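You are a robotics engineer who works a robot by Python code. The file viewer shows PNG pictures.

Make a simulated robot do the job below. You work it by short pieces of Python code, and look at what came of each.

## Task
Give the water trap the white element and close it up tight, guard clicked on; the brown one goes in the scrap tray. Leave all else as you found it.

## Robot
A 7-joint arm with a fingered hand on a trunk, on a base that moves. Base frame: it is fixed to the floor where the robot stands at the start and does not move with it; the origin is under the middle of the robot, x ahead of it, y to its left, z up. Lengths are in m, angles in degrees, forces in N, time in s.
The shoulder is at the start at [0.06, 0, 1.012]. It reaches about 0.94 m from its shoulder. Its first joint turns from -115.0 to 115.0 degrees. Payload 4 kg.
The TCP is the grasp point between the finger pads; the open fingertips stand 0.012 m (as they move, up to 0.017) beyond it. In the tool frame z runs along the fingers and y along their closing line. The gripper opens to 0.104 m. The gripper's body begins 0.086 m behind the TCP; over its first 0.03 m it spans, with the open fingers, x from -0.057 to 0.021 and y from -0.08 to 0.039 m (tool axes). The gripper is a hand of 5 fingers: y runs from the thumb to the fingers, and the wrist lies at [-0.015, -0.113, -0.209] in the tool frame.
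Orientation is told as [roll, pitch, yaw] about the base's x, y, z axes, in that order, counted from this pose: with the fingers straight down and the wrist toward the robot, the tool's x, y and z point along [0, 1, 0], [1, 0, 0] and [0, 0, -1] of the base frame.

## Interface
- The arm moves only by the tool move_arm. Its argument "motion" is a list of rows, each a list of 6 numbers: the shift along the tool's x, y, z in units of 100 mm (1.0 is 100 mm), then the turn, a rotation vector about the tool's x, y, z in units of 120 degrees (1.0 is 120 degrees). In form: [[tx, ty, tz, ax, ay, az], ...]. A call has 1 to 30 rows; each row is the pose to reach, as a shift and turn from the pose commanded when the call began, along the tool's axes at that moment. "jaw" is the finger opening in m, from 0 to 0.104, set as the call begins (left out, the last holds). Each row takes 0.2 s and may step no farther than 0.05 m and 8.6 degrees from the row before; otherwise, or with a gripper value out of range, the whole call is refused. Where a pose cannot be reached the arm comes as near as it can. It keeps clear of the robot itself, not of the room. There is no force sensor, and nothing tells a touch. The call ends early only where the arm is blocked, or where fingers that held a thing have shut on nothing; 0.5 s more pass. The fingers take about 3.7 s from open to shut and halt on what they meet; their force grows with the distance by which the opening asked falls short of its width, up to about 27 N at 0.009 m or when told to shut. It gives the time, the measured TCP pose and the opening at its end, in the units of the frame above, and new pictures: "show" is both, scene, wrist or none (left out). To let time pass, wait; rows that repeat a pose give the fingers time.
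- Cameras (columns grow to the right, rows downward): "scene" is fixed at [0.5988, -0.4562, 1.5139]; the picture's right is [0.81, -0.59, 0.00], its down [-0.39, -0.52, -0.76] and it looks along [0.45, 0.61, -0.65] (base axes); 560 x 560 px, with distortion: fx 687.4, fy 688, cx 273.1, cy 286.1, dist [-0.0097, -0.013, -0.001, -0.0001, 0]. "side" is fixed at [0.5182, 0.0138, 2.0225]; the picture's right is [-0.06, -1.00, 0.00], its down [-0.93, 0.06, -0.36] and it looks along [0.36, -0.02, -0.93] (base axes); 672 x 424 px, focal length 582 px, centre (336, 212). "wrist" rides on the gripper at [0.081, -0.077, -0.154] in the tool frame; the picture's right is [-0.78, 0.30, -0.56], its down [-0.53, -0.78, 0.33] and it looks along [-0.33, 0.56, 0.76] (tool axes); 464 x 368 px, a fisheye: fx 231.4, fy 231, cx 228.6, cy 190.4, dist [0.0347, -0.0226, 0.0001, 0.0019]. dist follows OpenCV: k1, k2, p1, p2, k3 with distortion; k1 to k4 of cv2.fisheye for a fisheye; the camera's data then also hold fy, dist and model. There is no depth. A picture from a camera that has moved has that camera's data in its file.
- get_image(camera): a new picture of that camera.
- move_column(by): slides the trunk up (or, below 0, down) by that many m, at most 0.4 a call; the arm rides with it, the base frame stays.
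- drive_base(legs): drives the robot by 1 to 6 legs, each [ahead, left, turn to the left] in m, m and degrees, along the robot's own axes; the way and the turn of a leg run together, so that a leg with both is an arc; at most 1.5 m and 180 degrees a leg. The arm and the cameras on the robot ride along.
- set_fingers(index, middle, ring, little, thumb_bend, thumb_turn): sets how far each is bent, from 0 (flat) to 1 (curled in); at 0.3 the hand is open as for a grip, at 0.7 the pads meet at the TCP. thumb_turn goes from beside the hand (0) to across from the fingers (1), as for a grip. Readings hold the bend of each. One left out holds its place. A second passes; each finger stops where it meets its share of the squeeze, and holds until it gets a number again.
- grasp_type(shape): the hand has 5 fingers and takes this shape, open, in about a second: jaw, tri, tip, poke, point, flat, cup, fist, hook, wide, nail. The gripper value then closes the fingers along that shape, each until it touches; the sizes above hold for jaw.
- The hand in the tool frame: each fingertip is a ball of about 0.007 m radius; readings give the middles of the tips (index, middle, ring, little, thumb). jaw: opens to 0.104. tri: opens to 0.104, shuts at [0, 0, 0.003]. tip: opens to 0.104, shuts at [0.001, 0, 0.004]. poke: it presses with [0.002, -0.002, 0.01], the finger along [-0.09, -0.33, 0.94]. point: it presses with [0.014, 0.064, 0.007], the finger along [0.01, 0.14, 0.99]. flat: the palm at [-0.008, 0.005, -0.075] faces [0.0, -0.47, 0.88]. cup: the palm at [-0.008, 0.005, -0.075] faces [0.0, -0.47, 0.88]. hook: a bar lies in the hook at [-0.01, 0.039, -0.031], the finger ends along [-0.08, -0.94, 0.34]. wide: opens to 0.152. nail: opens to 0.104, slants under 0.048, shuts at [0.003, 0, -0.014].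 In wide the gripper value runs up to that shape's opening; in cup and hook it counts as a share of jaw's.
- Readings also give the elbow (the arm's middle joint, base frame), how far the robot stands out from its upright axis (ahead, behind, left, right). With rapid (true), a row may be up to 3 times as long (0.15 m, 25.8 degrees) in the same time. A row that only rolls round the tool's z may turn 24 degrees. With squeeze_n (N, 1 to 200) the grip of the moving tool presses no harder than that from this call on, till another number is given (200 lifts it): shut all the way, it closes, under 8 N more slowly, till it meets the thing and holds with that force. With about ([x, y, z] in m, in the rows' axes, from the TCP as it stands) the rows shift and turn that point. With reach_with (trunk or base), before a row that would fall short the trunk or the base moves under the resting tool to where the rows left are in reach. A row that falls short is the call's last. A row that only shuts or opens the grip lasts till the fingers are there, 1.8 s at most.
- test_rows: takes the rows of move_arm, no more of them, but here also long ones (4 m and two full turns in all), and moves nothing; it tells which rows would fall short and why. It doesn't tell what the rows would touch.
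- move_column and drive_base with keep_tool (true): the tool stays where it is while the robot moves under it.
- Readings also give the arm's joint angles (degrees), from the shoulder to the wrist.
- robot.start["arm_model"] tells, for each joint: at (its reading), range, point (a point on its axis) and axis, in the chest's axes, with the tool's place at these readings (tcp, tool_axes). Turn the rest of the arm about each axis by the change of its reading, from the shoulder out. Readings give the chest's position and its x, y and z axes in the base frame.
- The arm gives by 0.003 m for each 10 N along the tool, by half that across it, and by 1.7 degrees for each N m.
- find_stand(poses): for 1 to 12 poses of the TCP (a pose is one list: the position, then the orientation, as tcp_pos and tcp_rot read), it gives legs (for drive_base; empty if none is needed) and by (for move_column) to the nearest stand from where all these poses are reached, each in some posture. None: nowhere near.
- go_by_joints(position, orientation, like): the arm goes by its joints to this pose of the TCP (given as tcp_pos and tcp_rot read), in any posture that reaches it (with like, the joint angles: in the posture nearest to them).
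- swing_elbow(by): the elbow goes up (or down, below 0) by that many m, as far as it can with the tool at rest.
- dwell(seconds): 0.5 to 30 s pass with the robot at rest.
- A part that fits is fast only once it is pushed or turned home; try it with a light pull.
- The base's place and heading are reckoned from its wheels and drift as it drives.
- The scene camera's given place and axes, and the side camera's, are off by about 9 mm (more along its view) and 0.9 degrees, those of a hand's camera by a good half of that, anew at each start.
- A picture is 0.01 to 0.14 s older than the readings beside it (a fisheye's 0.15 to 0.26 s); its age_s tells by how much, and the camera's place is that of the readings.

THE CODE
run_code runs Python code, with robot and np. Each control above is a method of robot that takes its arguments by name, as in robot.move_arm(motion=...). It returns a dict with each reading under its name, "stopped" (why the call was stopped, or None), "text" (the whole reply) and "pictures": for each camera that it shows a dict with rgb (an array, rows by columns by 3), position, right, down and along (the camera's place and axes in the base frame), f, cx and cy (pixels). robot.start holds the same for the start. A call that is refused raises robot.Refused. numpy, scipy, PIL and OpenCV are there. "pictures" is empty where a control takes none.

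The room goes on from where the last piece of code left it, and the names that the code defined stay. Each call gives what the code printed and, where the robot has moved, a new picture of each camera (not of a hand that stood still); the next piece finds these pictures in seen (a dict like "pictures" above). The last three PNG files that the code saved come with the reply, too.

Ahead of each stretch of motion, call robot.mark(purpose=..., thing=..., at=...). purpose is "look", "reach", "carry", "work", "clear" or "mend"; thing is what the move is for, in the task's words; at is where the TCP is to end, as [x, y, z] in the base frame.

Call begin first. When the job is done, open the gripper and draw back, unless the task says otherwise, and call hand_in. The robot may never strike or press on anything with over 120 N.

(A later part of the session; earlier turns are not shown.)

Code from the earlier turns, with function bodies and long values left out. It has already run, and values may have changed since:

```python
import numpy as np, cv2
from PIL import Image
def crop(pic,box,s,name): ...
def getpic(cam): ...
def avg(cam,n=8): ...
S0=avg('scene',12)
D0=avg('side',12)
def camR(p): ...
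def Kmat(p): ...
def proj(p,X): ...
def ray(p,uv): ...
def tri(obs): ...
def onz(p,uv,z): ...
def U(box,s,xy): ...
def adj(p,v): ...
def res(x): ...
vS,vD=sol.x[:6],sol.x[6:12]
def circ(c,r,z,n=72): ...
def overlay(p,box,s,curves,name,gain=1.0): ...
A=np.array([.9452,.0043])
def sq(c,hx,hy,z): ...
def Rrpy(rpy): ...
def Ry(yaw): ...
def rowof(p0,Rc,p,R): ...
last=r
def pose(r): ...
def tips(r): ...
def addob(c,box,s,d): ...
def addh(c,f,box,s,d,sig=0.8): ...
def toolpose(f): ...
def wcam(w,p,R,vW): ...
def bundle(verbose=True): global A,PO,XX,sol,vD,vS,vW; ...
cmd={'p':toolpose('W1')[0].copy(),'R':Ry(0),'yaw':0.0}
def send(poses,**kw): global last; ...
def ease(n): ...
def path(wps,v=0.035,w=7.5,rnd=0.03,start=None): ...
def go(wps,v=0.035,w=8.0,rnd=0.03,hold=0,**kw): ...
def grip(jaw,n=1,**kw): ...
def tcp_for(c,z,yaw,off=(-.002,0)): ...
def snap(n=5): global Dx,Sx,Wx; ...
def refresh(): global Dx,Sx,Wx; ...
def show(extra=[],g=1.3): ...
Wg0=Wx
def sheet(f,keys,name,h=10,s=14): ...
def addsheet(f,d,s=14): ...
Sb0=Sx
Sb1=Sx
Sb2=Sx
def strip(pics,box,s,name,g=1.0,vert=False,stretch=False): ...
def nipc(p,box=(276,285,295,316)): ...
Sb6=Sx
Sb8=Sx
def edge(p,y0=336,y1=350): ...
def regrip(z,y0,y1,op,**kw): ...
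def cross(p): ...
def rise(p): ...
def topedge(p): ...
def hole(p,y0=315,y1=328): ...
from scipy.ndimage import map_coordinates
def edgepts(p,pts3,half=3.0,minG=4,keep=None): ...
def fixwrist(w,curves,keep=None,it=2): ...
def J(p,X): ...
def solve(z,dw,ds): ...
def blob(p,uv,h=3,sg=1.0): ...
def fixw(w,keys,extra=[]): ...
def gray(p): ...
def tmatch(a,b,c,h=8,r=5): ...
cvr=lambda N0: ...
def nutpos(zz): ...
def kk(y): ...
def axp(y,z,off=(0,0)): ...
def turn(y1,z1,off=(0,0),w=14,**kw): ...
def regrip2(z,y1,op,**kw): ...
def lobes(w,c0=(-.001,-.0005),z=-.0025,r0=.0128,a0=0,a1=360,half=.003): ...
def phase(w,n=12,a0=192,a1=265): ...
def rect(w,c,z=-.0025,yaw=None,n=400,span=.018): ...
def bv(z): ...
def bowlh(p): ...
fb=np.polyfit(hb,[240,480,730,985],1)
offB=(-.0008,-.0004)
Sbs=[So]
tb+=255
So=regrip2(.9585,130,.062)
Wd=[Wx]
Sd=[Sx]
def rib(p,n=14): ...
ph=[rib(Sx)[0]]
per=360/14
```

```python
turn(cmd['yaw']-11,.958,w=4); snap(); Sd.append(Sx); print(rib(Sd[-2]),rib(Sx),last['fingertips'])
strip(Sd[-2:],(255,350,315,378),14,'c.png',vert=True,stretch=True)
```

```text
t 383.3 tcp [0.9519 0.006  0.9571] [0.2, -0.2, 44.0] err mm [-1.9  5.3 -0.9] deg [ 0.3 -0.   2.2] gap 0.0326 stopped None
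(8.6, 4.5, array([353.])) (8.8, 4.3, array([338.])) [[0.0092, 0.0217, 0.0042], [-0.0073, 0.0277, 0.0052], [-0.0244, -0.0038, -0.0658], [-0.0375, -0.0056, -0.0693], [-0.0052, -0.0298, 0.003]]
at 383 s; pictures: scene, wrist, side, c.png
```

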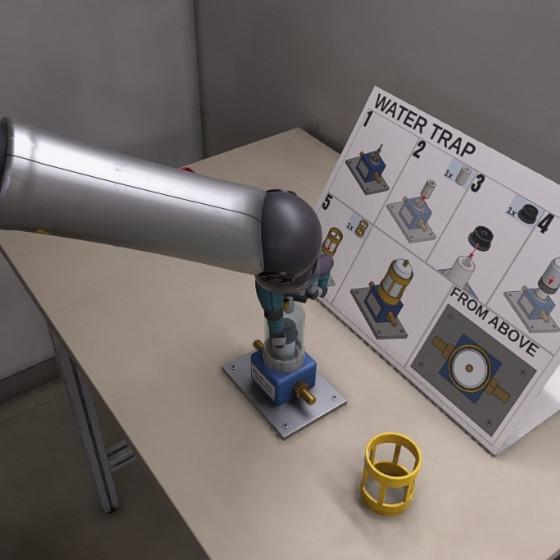

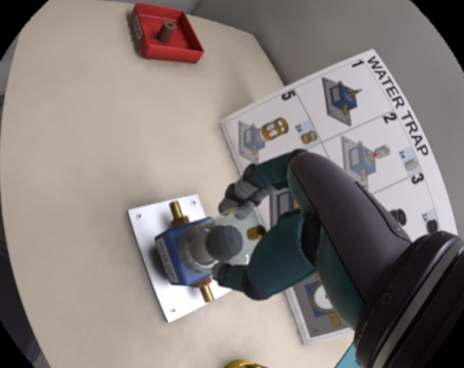

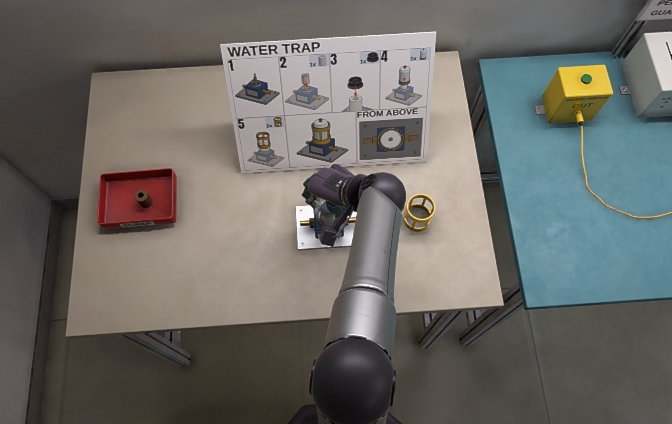

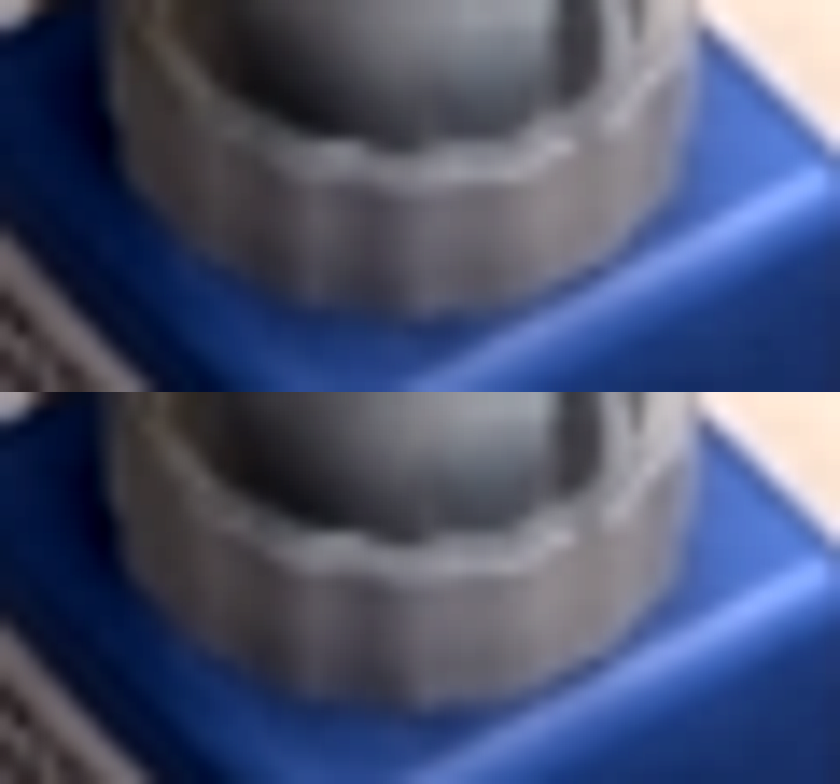

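```python
robot.mark(purpose='clear',thing='bowl of the water trap',at=[A[0],A[1],1.02])
grip(.082)
snap();print(rib(Sx))
q=np.array([.9588,-.1916,.9105])
robot.mark(purpose='reach',thing='guard of the water trap',at=list(q))
c=cmd['p'].copy()
go([[c[0],c[1],1.035,35],[q[0],q[1]+.02,1.01,-28],[q[0],q[1],.95,-37],[q[0],q[1],q[2],-37]],v=.028,rnd=.028)
snap(8);PG2=np.array([.9592,-.1918]);show([circ(PG2,.0295,.913),circ(PG2,.0295,.843)])
strip([Wg0,Wx],(160,190,270,290),6,'c.png',1.2)
```

```text
t 384.7 tcp [0.9544 0.0004 0.9575] [-0.1, 0.0, 41.7] err mm [ 0.6 -0.3 -0.5] deg [-0.1 -0.1 -0.1] gap 0.0795 stopped None
 tips [[0.0085, 0.049, 0.0045], [-0.0079, 0.0476, 0.0042], [-0.0254, -0.0065, -0.0558], [-0.0373, -0.0083, -0.0617], [-0.0001, -0.0485, 0.0034]] bend [0.38, 0.38, 0.95, 0.97, 0.4, 0.98]
(8.5, 4.5, array([311.]))
t 388.9 tcp [ 0.9592 -0.1914  0.9099] [0.0, 0.0, -37.1] err mm [ 0.4  0.2 -0.6] deg [ 0.   0.  -0.1] gap 0.0795 stopped None
scene box (323, 400)
at 389 s; pictures: scene, wrist, side, a.png, b.png, c.png
```

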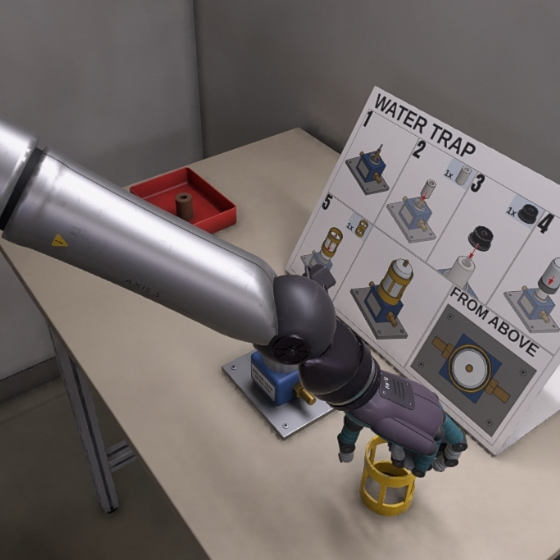

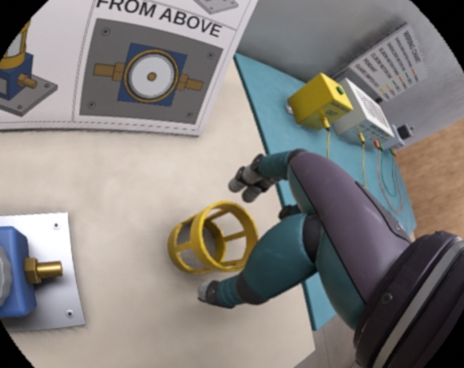

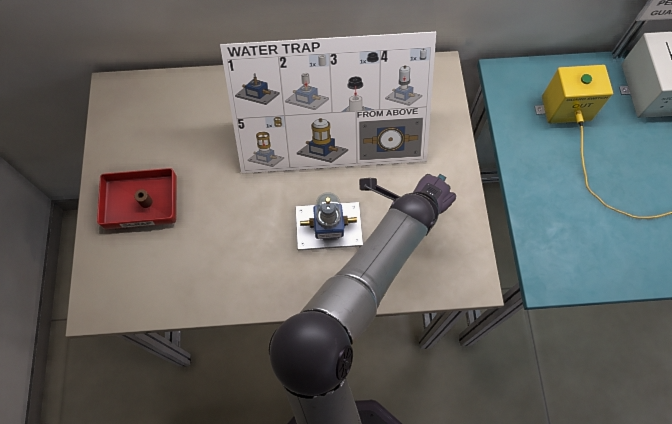

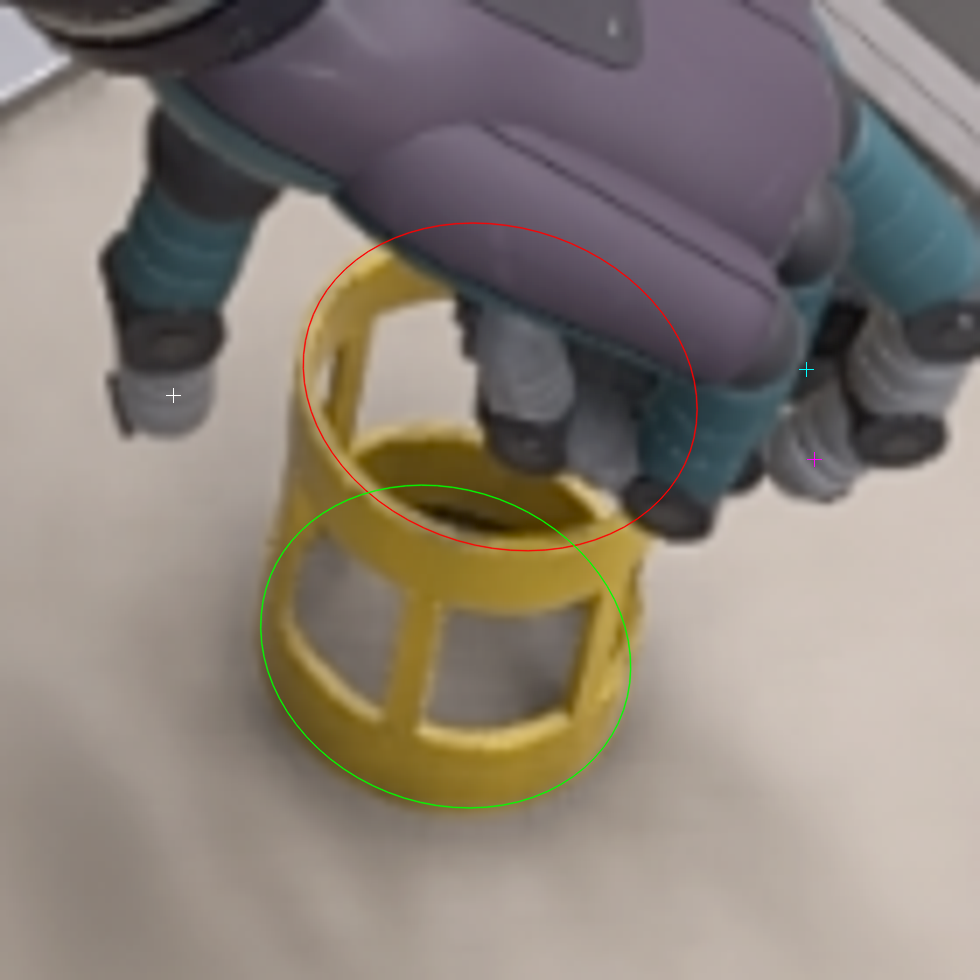

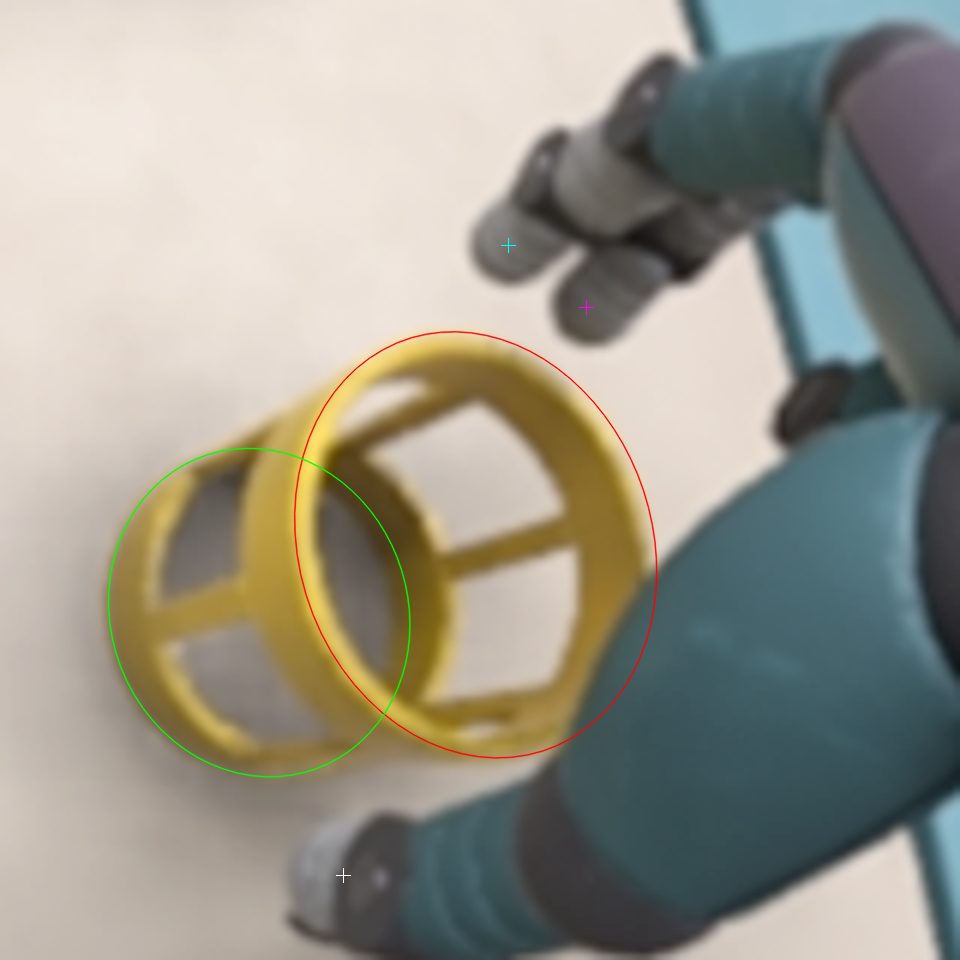

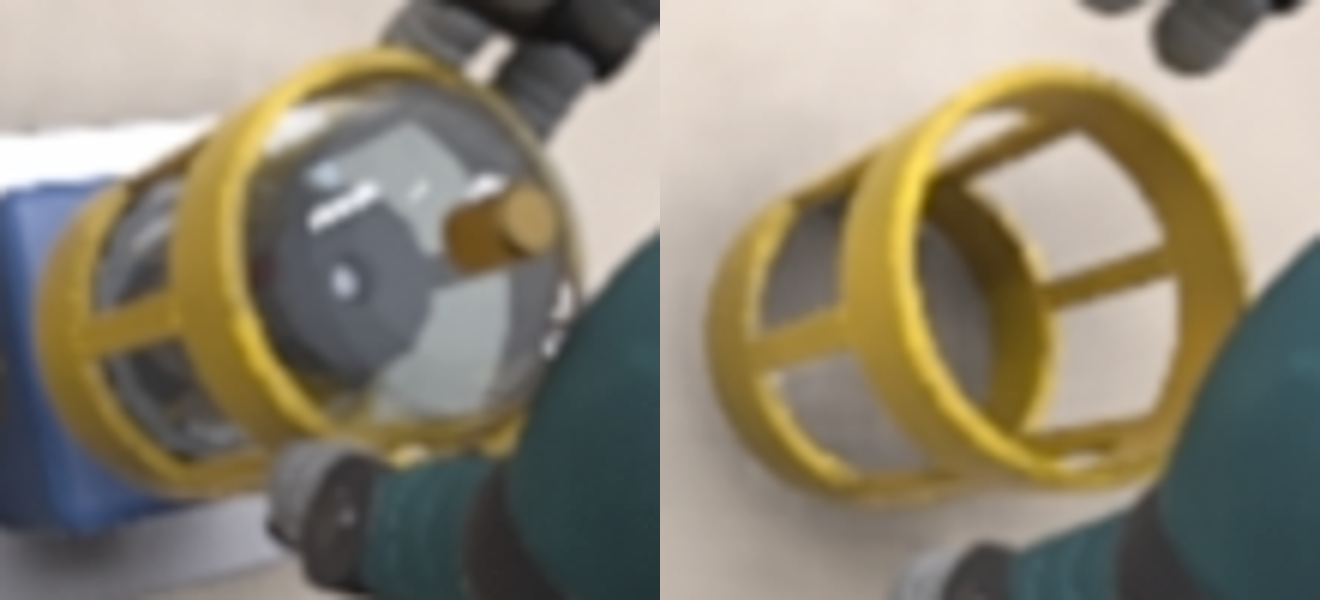

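```python
p=cmd['p']+cmd['R']@np.array([-.001,-.0005,0])
go([[p[0],p[1],p[2],-37]],v=.005,jaw=0.0,hold=8,squeeze_n=200);print(last['fingertips'])
snap();Wh=Wx
b=axp(-37,.965)
robot.mark(purpose='carry',thing='guard of the water trap',at=[A[0],A[1],.965])
go([[p[0],p[1],1.0,-37],[p[0],p[1]+.06,1.088,-37],[b[0],b[1],1.088,-37],[b[0],b[1],1.054,-37]],v=.027,rnd=.025)
snap(8);print(last['fingertips'])
def gv(z): return [circ(A,.0295,z),circ(A,.0295,z+.07),circ(A,.0045,.9925)]
overlay(Sx,(240,230,335,345),9,gv(.987),'a.png',1.2);overlay(Wx,(155,190,275,290),9,gv(.987),'b.png',1.2)
```

```text
t 391.1 tcp [ 0.9588 -0.1913  0.9101] [-0.1, 0.0, -37.1] err mm [ 1.   0.8 -0.4] deg [-0.1  0.1 -0.1] gap 0.0448 stopped None
[[0.0097, 0.0318, 0.0038], [-0.0086, 0.0329, 0.0035], [-0.0245, -0.0068, -0.0629], [-0.0354, -0.0067, -0.0691], [0.0, -0.0331, 0.0032]]
t 395.8 tcp [0.9545 0.0004 1.0533] [-0.1, 0.0, -37.1] err mm [ 0.3 -0.4 -0.7] deg [-0.1  0.1 -0.1] gap 0.0447 stopped None
[[0.0097, 0.0318, 0.0038], [-0.0086, 0.0329, 0.0035], [-0.0255, -0.004, -0.0663], [-0.0371, -0.006, -0.0702], [-0.0014, -0.0331, 0.0038]]
at 396 s; pictures: scene, wrist, side, a.png, b.png
```

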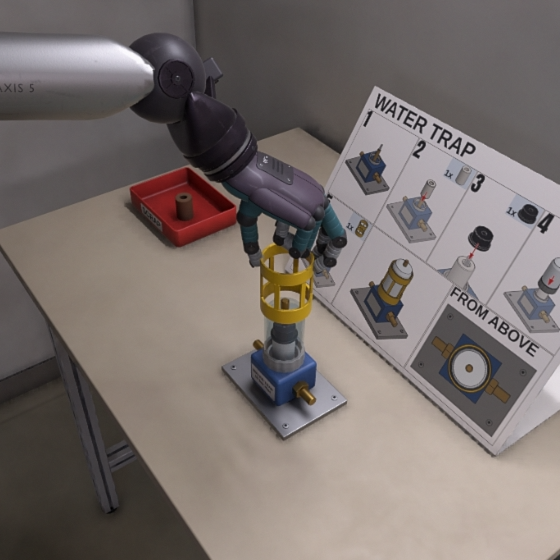

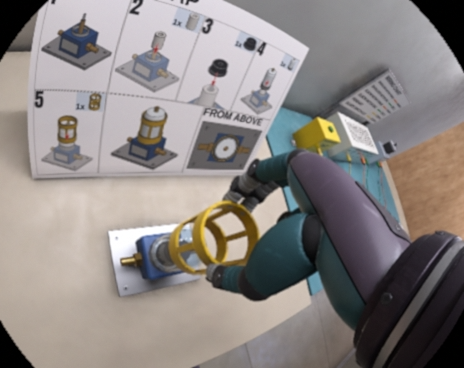

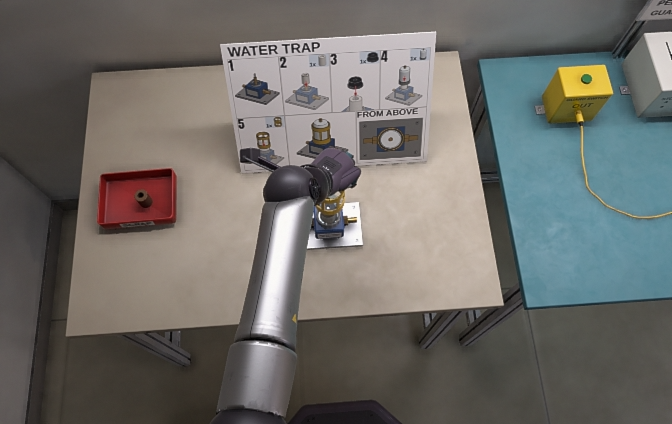

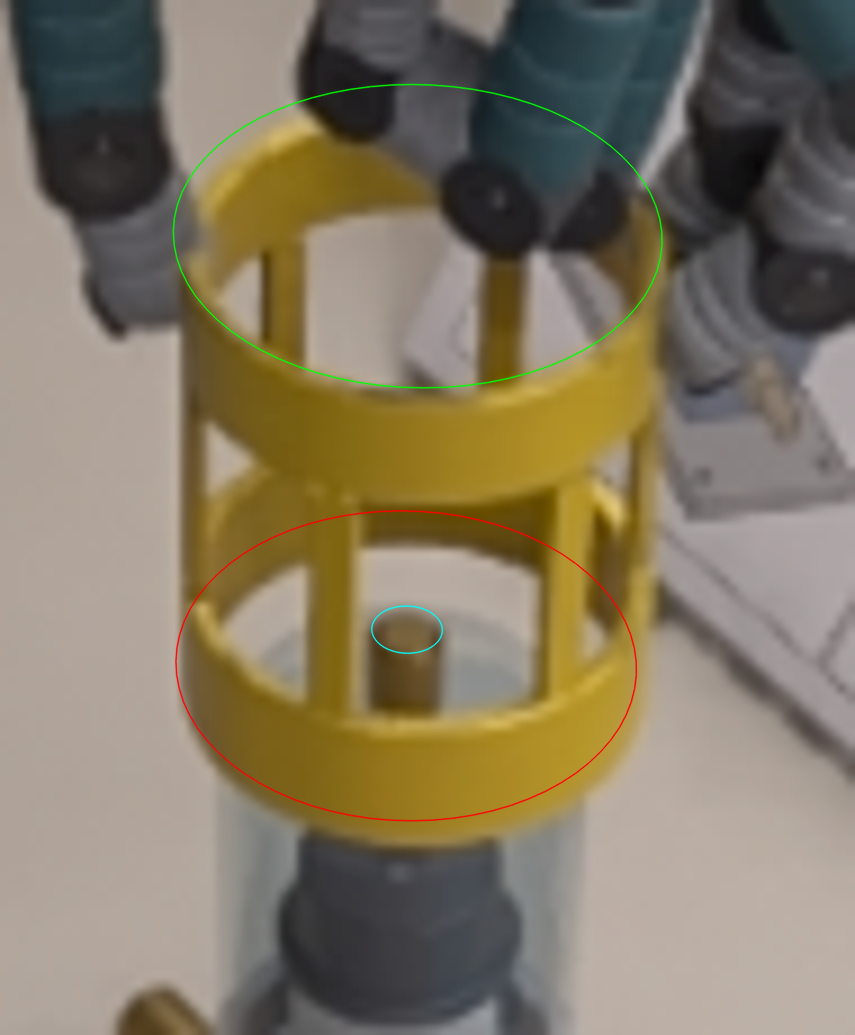

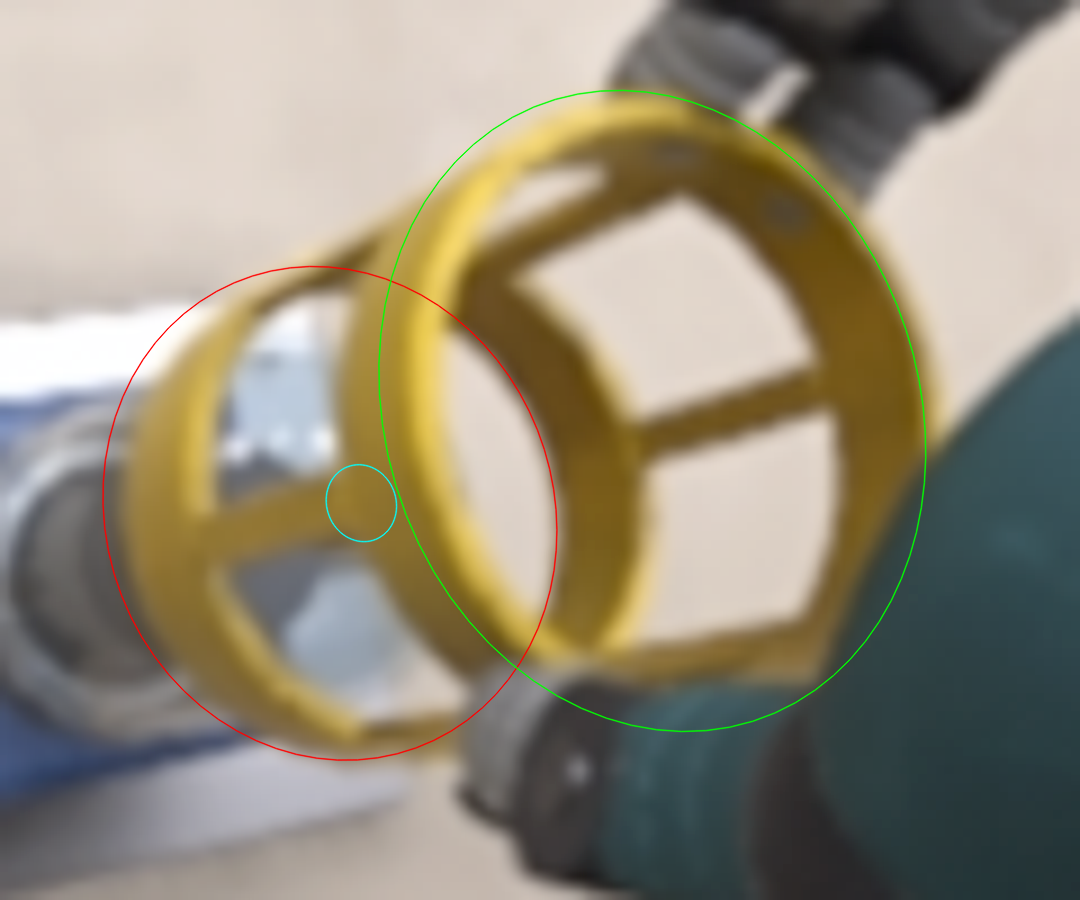

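```python
d1=solve(.987,(2.2,.7),(.8,2.7));d2=solve(1.057,(1.9,.7),(.6,1.9))
AG=b[:2]-d1[:2]*.9
go([[AG[0],AG[1],1.05,-37],[AG[0],AG[1],.987,-37]],v=.012,rnd=.002)
snap(8);print(last['fingertips'])
wf=fixw(Wx,['scrNL','scrFL'])
overlay(Sx,(240,275,335,390),9,gv(.9185),'a.png',1.2);overlay(wf,(155,190,275,290),9,gv(.9185),'b.png',1.2)
overlay(adj(S0,vS),(240,275,335,390),9,gv(.8973),'c.png',1.2)
```

```text
offset mm [-1.08 -3.05 -1.38] [0.0002]
offset mm [-0.8  -2.25 -0.8 ] [0.0005]
t 397.8 tcp [0.955  0.002  0.9877] [0.0, 0.1, -37.2] err mm [-0.2 -1.5  0.7] deg [ 0.1  0.1 -0.2] gap 0.0444 stopped None
[[0.008, 0.0319, 0.0036], [-0.0086, 0.0329, 0.0035], [-0.0255, -0.004, -0.0663], [-0.0371, -0.006, -0.0702], [0.0005, -0.032, 0.0032]]
fix [ 1.06  0.03 -0.05  0.01 -0.64 -0.09] [ 0.2 -0.5 -0.3 -0.1]
at 398 s; pictures: scene, wrist, side, a.png, b.png, c.png
```

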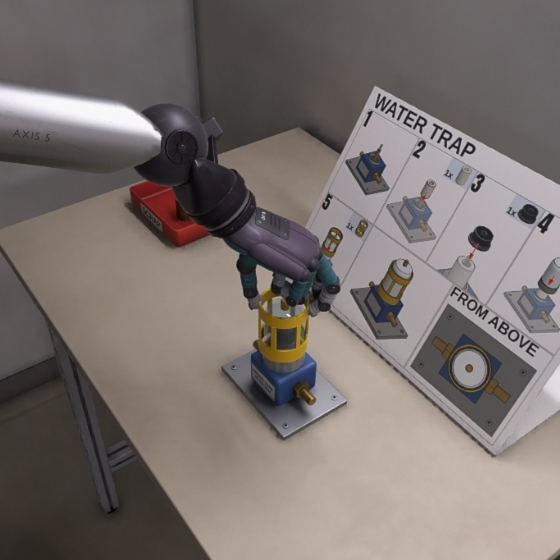

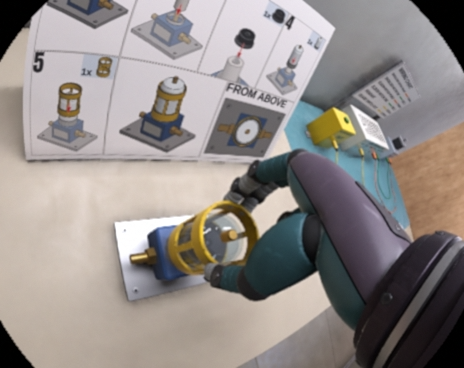

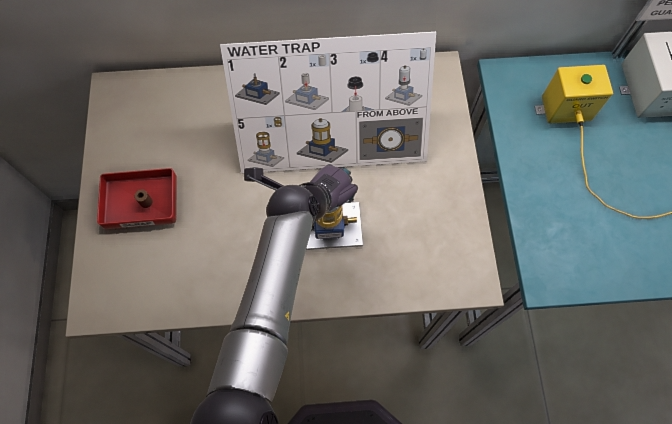

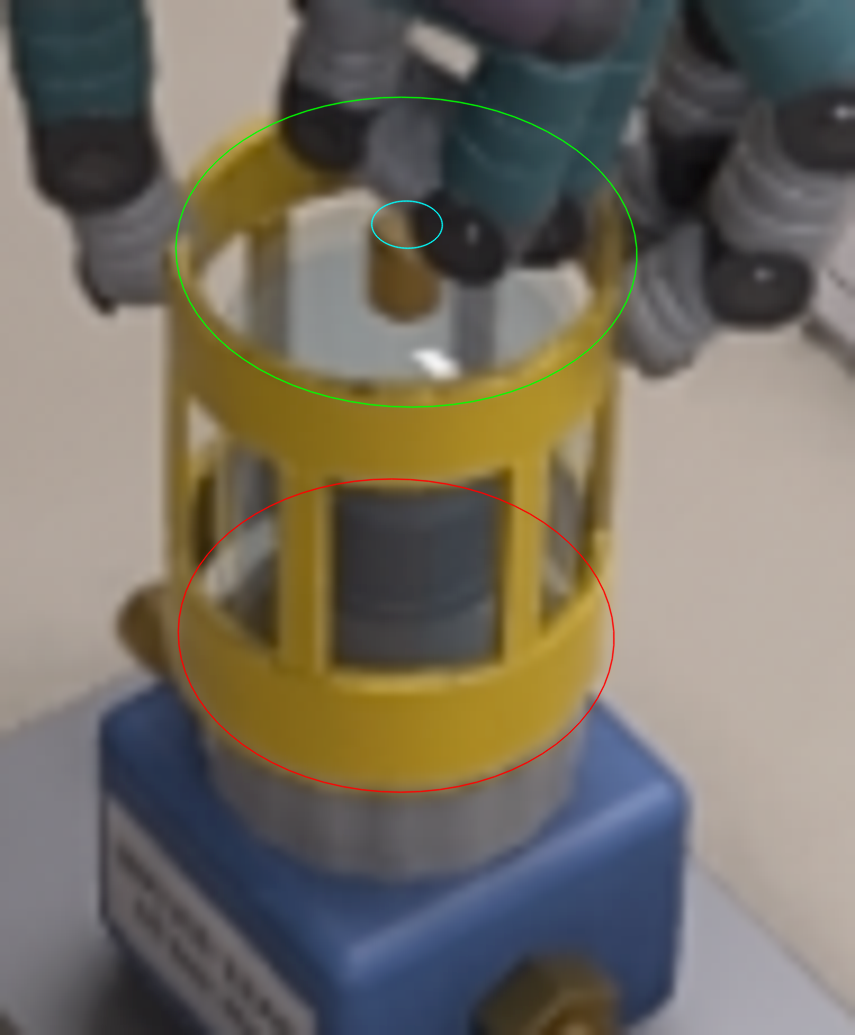

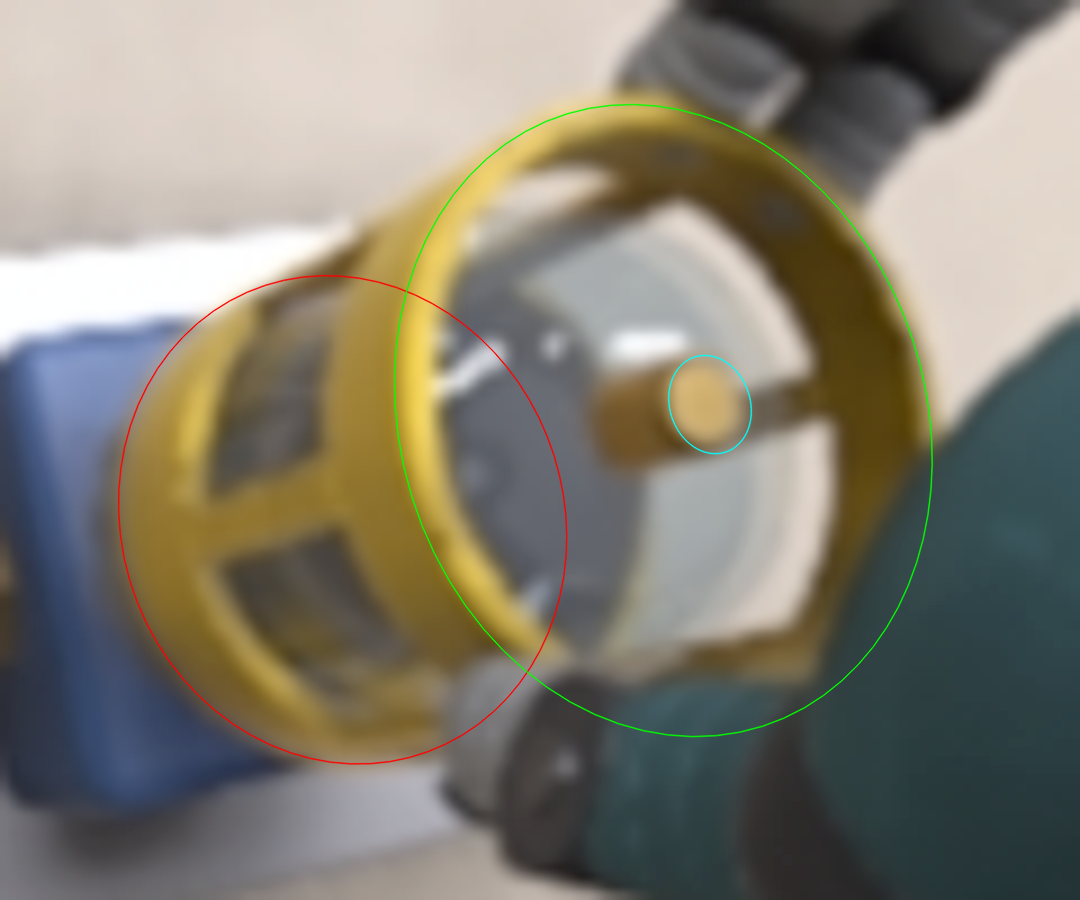

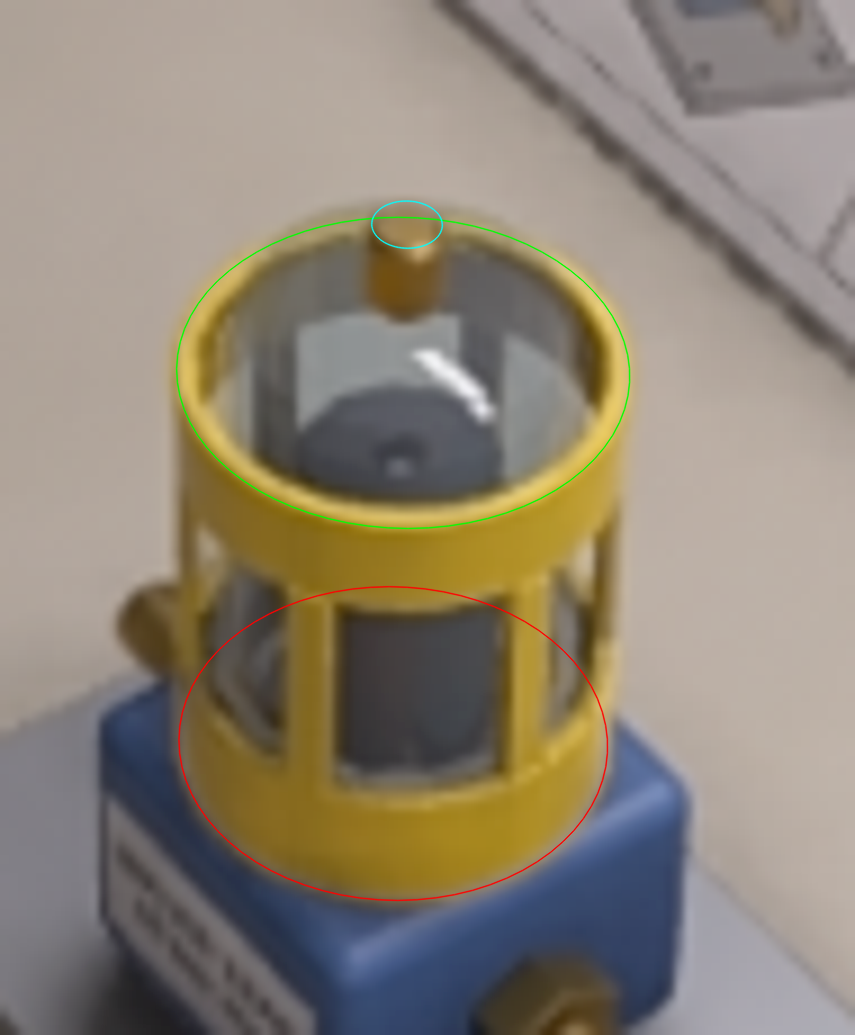

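```python
AG=AG+np.array([.0004,-.0012])
robot.mark(purpose='work',thing='guard of the water trap',at=[A[0],A[1],.962])
go([[AG[0],AG[1],.985,-37],[AG[0],AG[1],.963,-37]],v=.004,rnd=.001)
snap(8);print(last['fingertips']);Sg2=Sx
def gedge(p):
    a=p['rgb'][362:382,280:288].astype(float).mean(1); d=a[:,0]; h=(d[:3].mean()+d[-3:].mean())/2; i=np.where(d>h)[0][-1]; return 362+i+(h-d[i])/(d[i+1]-d[i])
print('guard above first seat, mm',(gedge(S0)-gedge(Sx))/.58)
strip([S0,Sx],(250,295,322,390),9,'a.png',1.2)
```

```text
t 399.7 tcp [0.956  0.0025 0.9647] [0.1, -0.3, -37.0] err mm [0.4 0.2 1.7] deg [-0.1 -0.3  0. ] gap 0.0438 stopped None
[[0.0079, 0.031, 0.0035], [-0.0091, 0.0315, 0.0041], [-0.0255, -0.004, -0.0663], [-0.0371, -0.006, -0.0702], [-0.0001, -0.033, 0.0032]]
guard above first seat, mm -0.12350742104666583
at 400 s; pictures: scene, wrist, side, a.png
```

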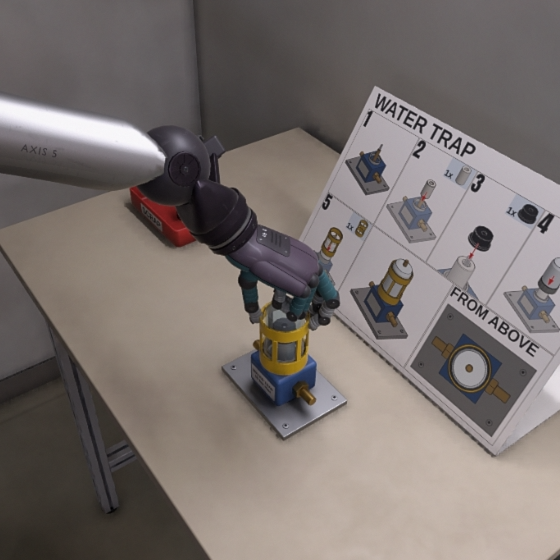

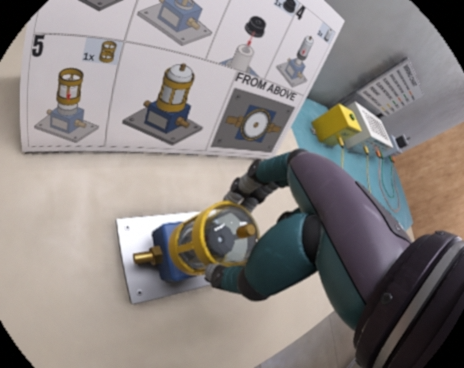

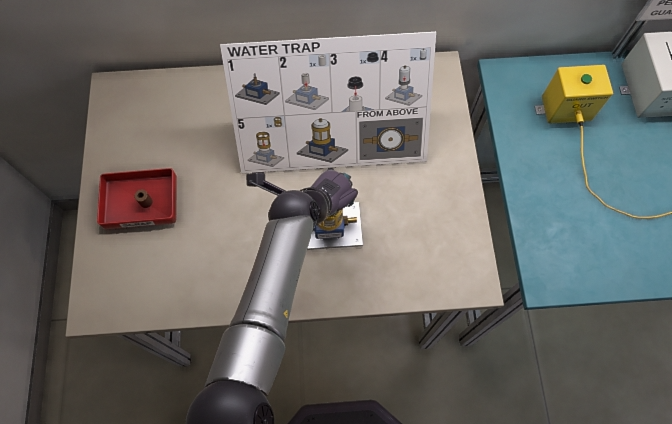

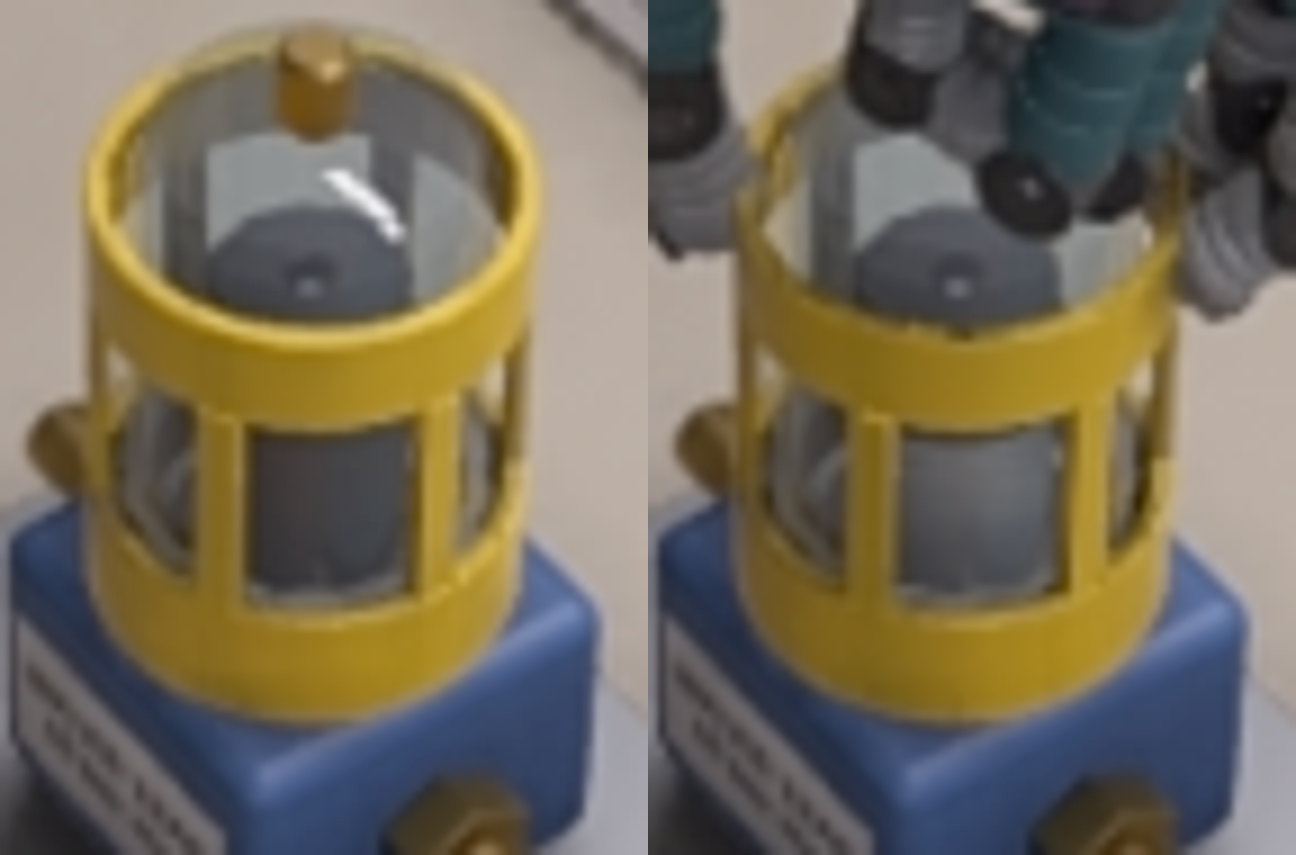

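```python
Wg2=Wx
go([[AG[0],AG[1],.958,-37]],v=.002)
snap(8);print('pressed',(gedge(S0)-gedge(Sx))/.58,tmatch(Wg2,Wx,(195,240),h=10),tmatch(Sg2,Sx,(270,255),h=14));Wg3=Wx
go([[AG[0],AG[1],.9665,-37]],v=.003)
snap(8);print('pulled',(gedge(S0)-gedge(Sx))/.58,tmatch(Wg2,Wx,(195,240),h=10),tmatch(Sg2,Sx,(270,255),h=14),last['fingertips']);Sg4=Sx;Wg4=Wx
strip([Sg2,Sx],(250,295,322,390),9,'a.png',1.2)
```

```text
t 400.6 tcp [0.9562 0.0024 0.9643] [0.2, -0.4, -37.0] err mm [0.6 0.1 6.3] deg [-0.1 -0.4  0. ] gap 0.0438 stopped None
pressed -0.18699944899338036 (array([0.125, 0.625]), 0.99) (array([0.   , 0.625]), 0.99)
t 401.6 tcp [0.956  0.0026 0.9651] [0.0, -0.1, -37.1] err mm [ 0.4  0.3 -1.4] deg [-0.1 -0.1 -0.1] gap 0.0438 stopped None
pulled -0.08992635716773403 (array([0.   , 0.625]), 0.99) (array([ 0.125, -0.375]), 0.99) [[0.0079, 0.031, 0.0035], [-0.0091, 0.0315, 0.0041], [-0.0255, -0.004, -0.0663], [-0.0371, -0.006, -0.0702], [-0.0001, -0.033, 0.0032]]
at 402 s; pictures: scene, wrist, side, a.png
```

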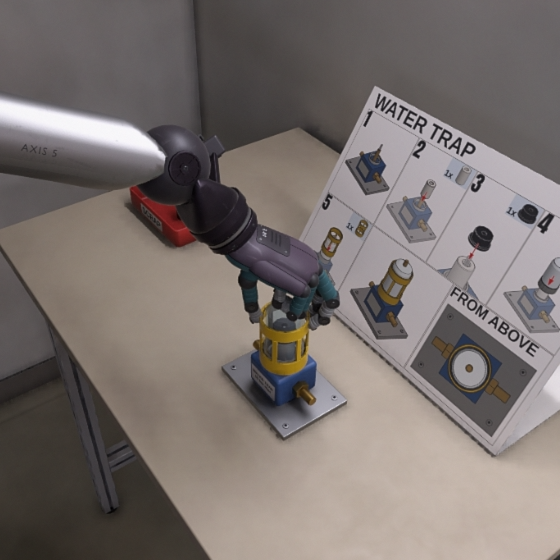

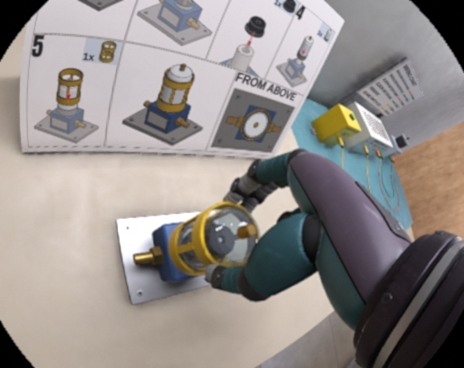

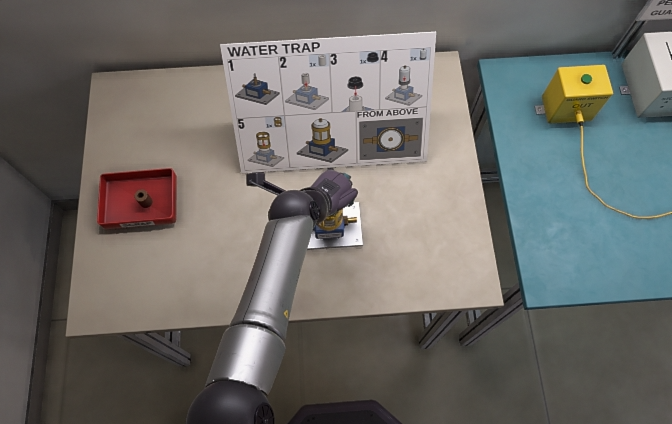

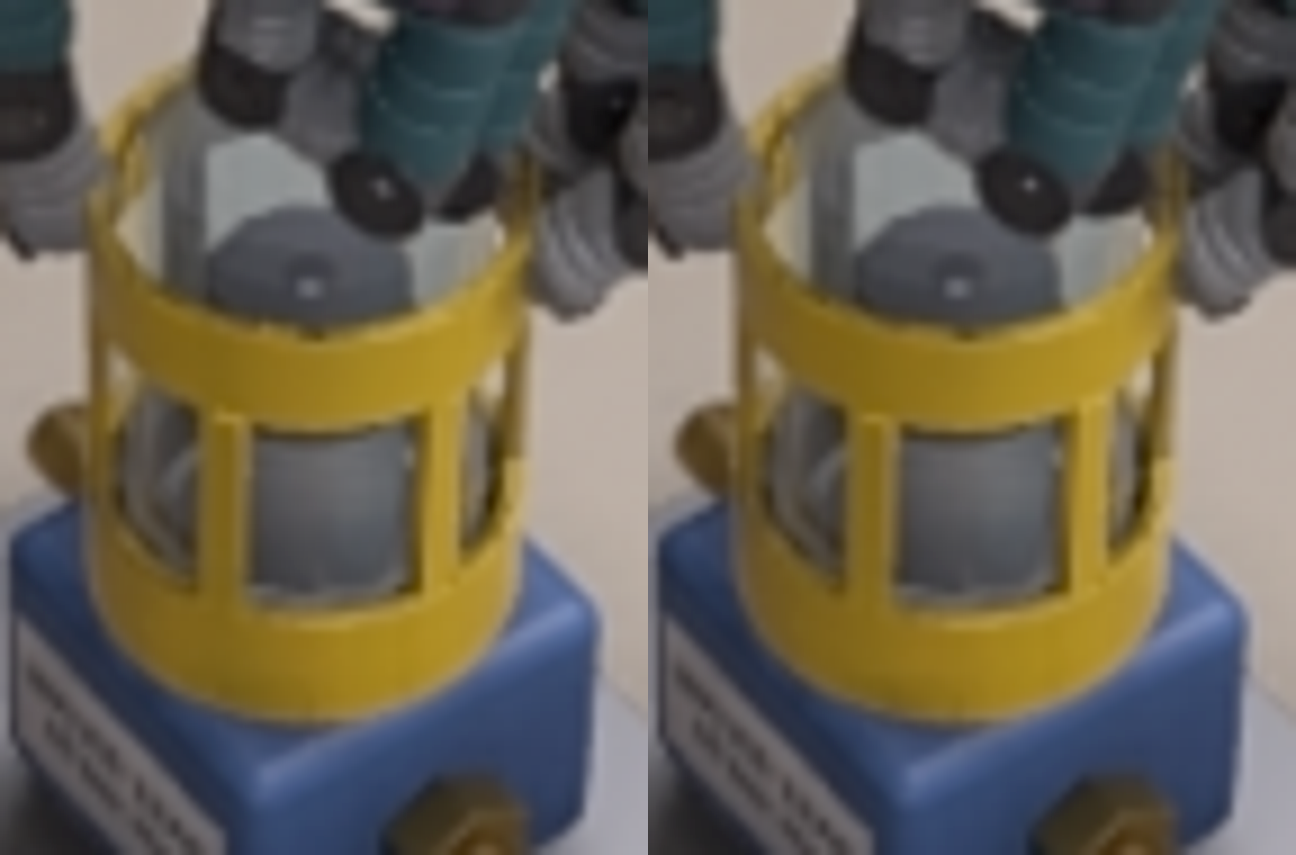

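```python
go([[AG[0],AG[1],.9675,-37]],v=.003)
snap(8);print('pulled',(gedge(S0)-gedge(Sx))/.58,tmatch(Wg2,Wx,(195,240),h=10),tmatch(Sg2,Sx,(270,255),h=14),last['fingertips'])
```

```text
t 401.8 tcp [0.9563 0.0029 0.9653] [-0.1, -0.1, -37.0] err mm [ 0.7  0.6 -2.2] deg [-0.1 -0.  -0. ] gap 0.0438 stopped None
pulled -0.08816910315060952 (array([-0.25,  0.25]), 0.99) (array([-0.25 , -0.625]), 0.99) [[0.0079, 0.031, 0.0035], [-0.0093, 0.0324, 0.0037], [-0.0255, -0.004, -0.0663], [-0.0371, -0.006, -0.0702], [-0.0001, -0.033, 0.0032]]
at 402 s; pictures: scene, wrist, side
```

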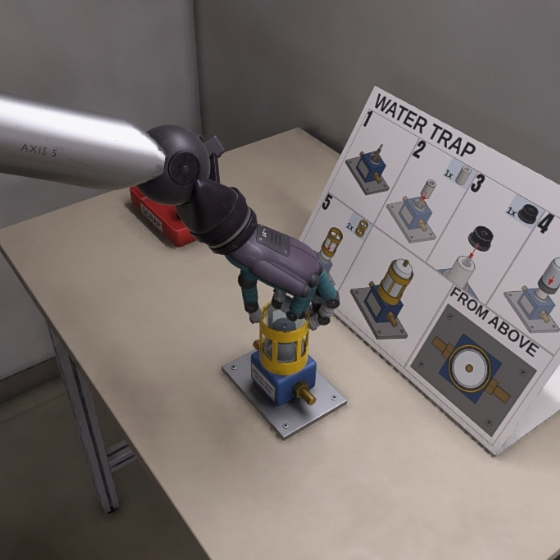

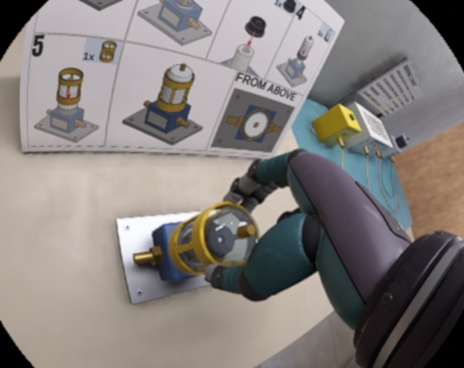

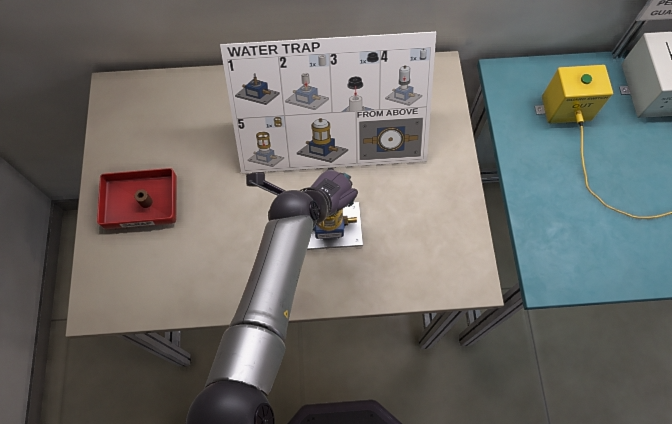

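```python
robot.mark(purpose='clear',thing='guard of the water trap',at=[.85,.06,1.08])
go([[AG[0],AG[1],.9645,-37]],v=.005,jaw=.09,hold=6)
go([[AG[0],AG[1],1.05,-37],[.85,.06,1.08,-30]],v=.03,rnd=.03,jaw=.104)
snap(10);print((gedge(S0)-gedge(Sx))/.58)
strip([S0,Sx],(245,290,325,410),8,'a.png',1.2)
df=np.abs(Dx['rgb'].astype(int)-D0['rgb']).max(2); Image.fromarray(np.clip(df*4,0,255).astype(np.uint8)).save('b.png')
```

```text
t 403.5 tcp [0.9553 0.0027 0.9628] [-0.1, 0.0, -37.0] err mm [-0.3  0.4 -1.7] deg [-0.1  0.1 -0. ] gap 0.0891 stopped None
t 405.9 tcp [0.8497 0.0598 1.0812] [0.0, 0.0, -30.2] err mm [-0.3 -0.2  1.2] deg [ 0.   0.  -0.2] gap 0.0961 stopped None
0.1590261071015675
at 408 s; pictures: scene, wrist, side, a.png, b.png
```

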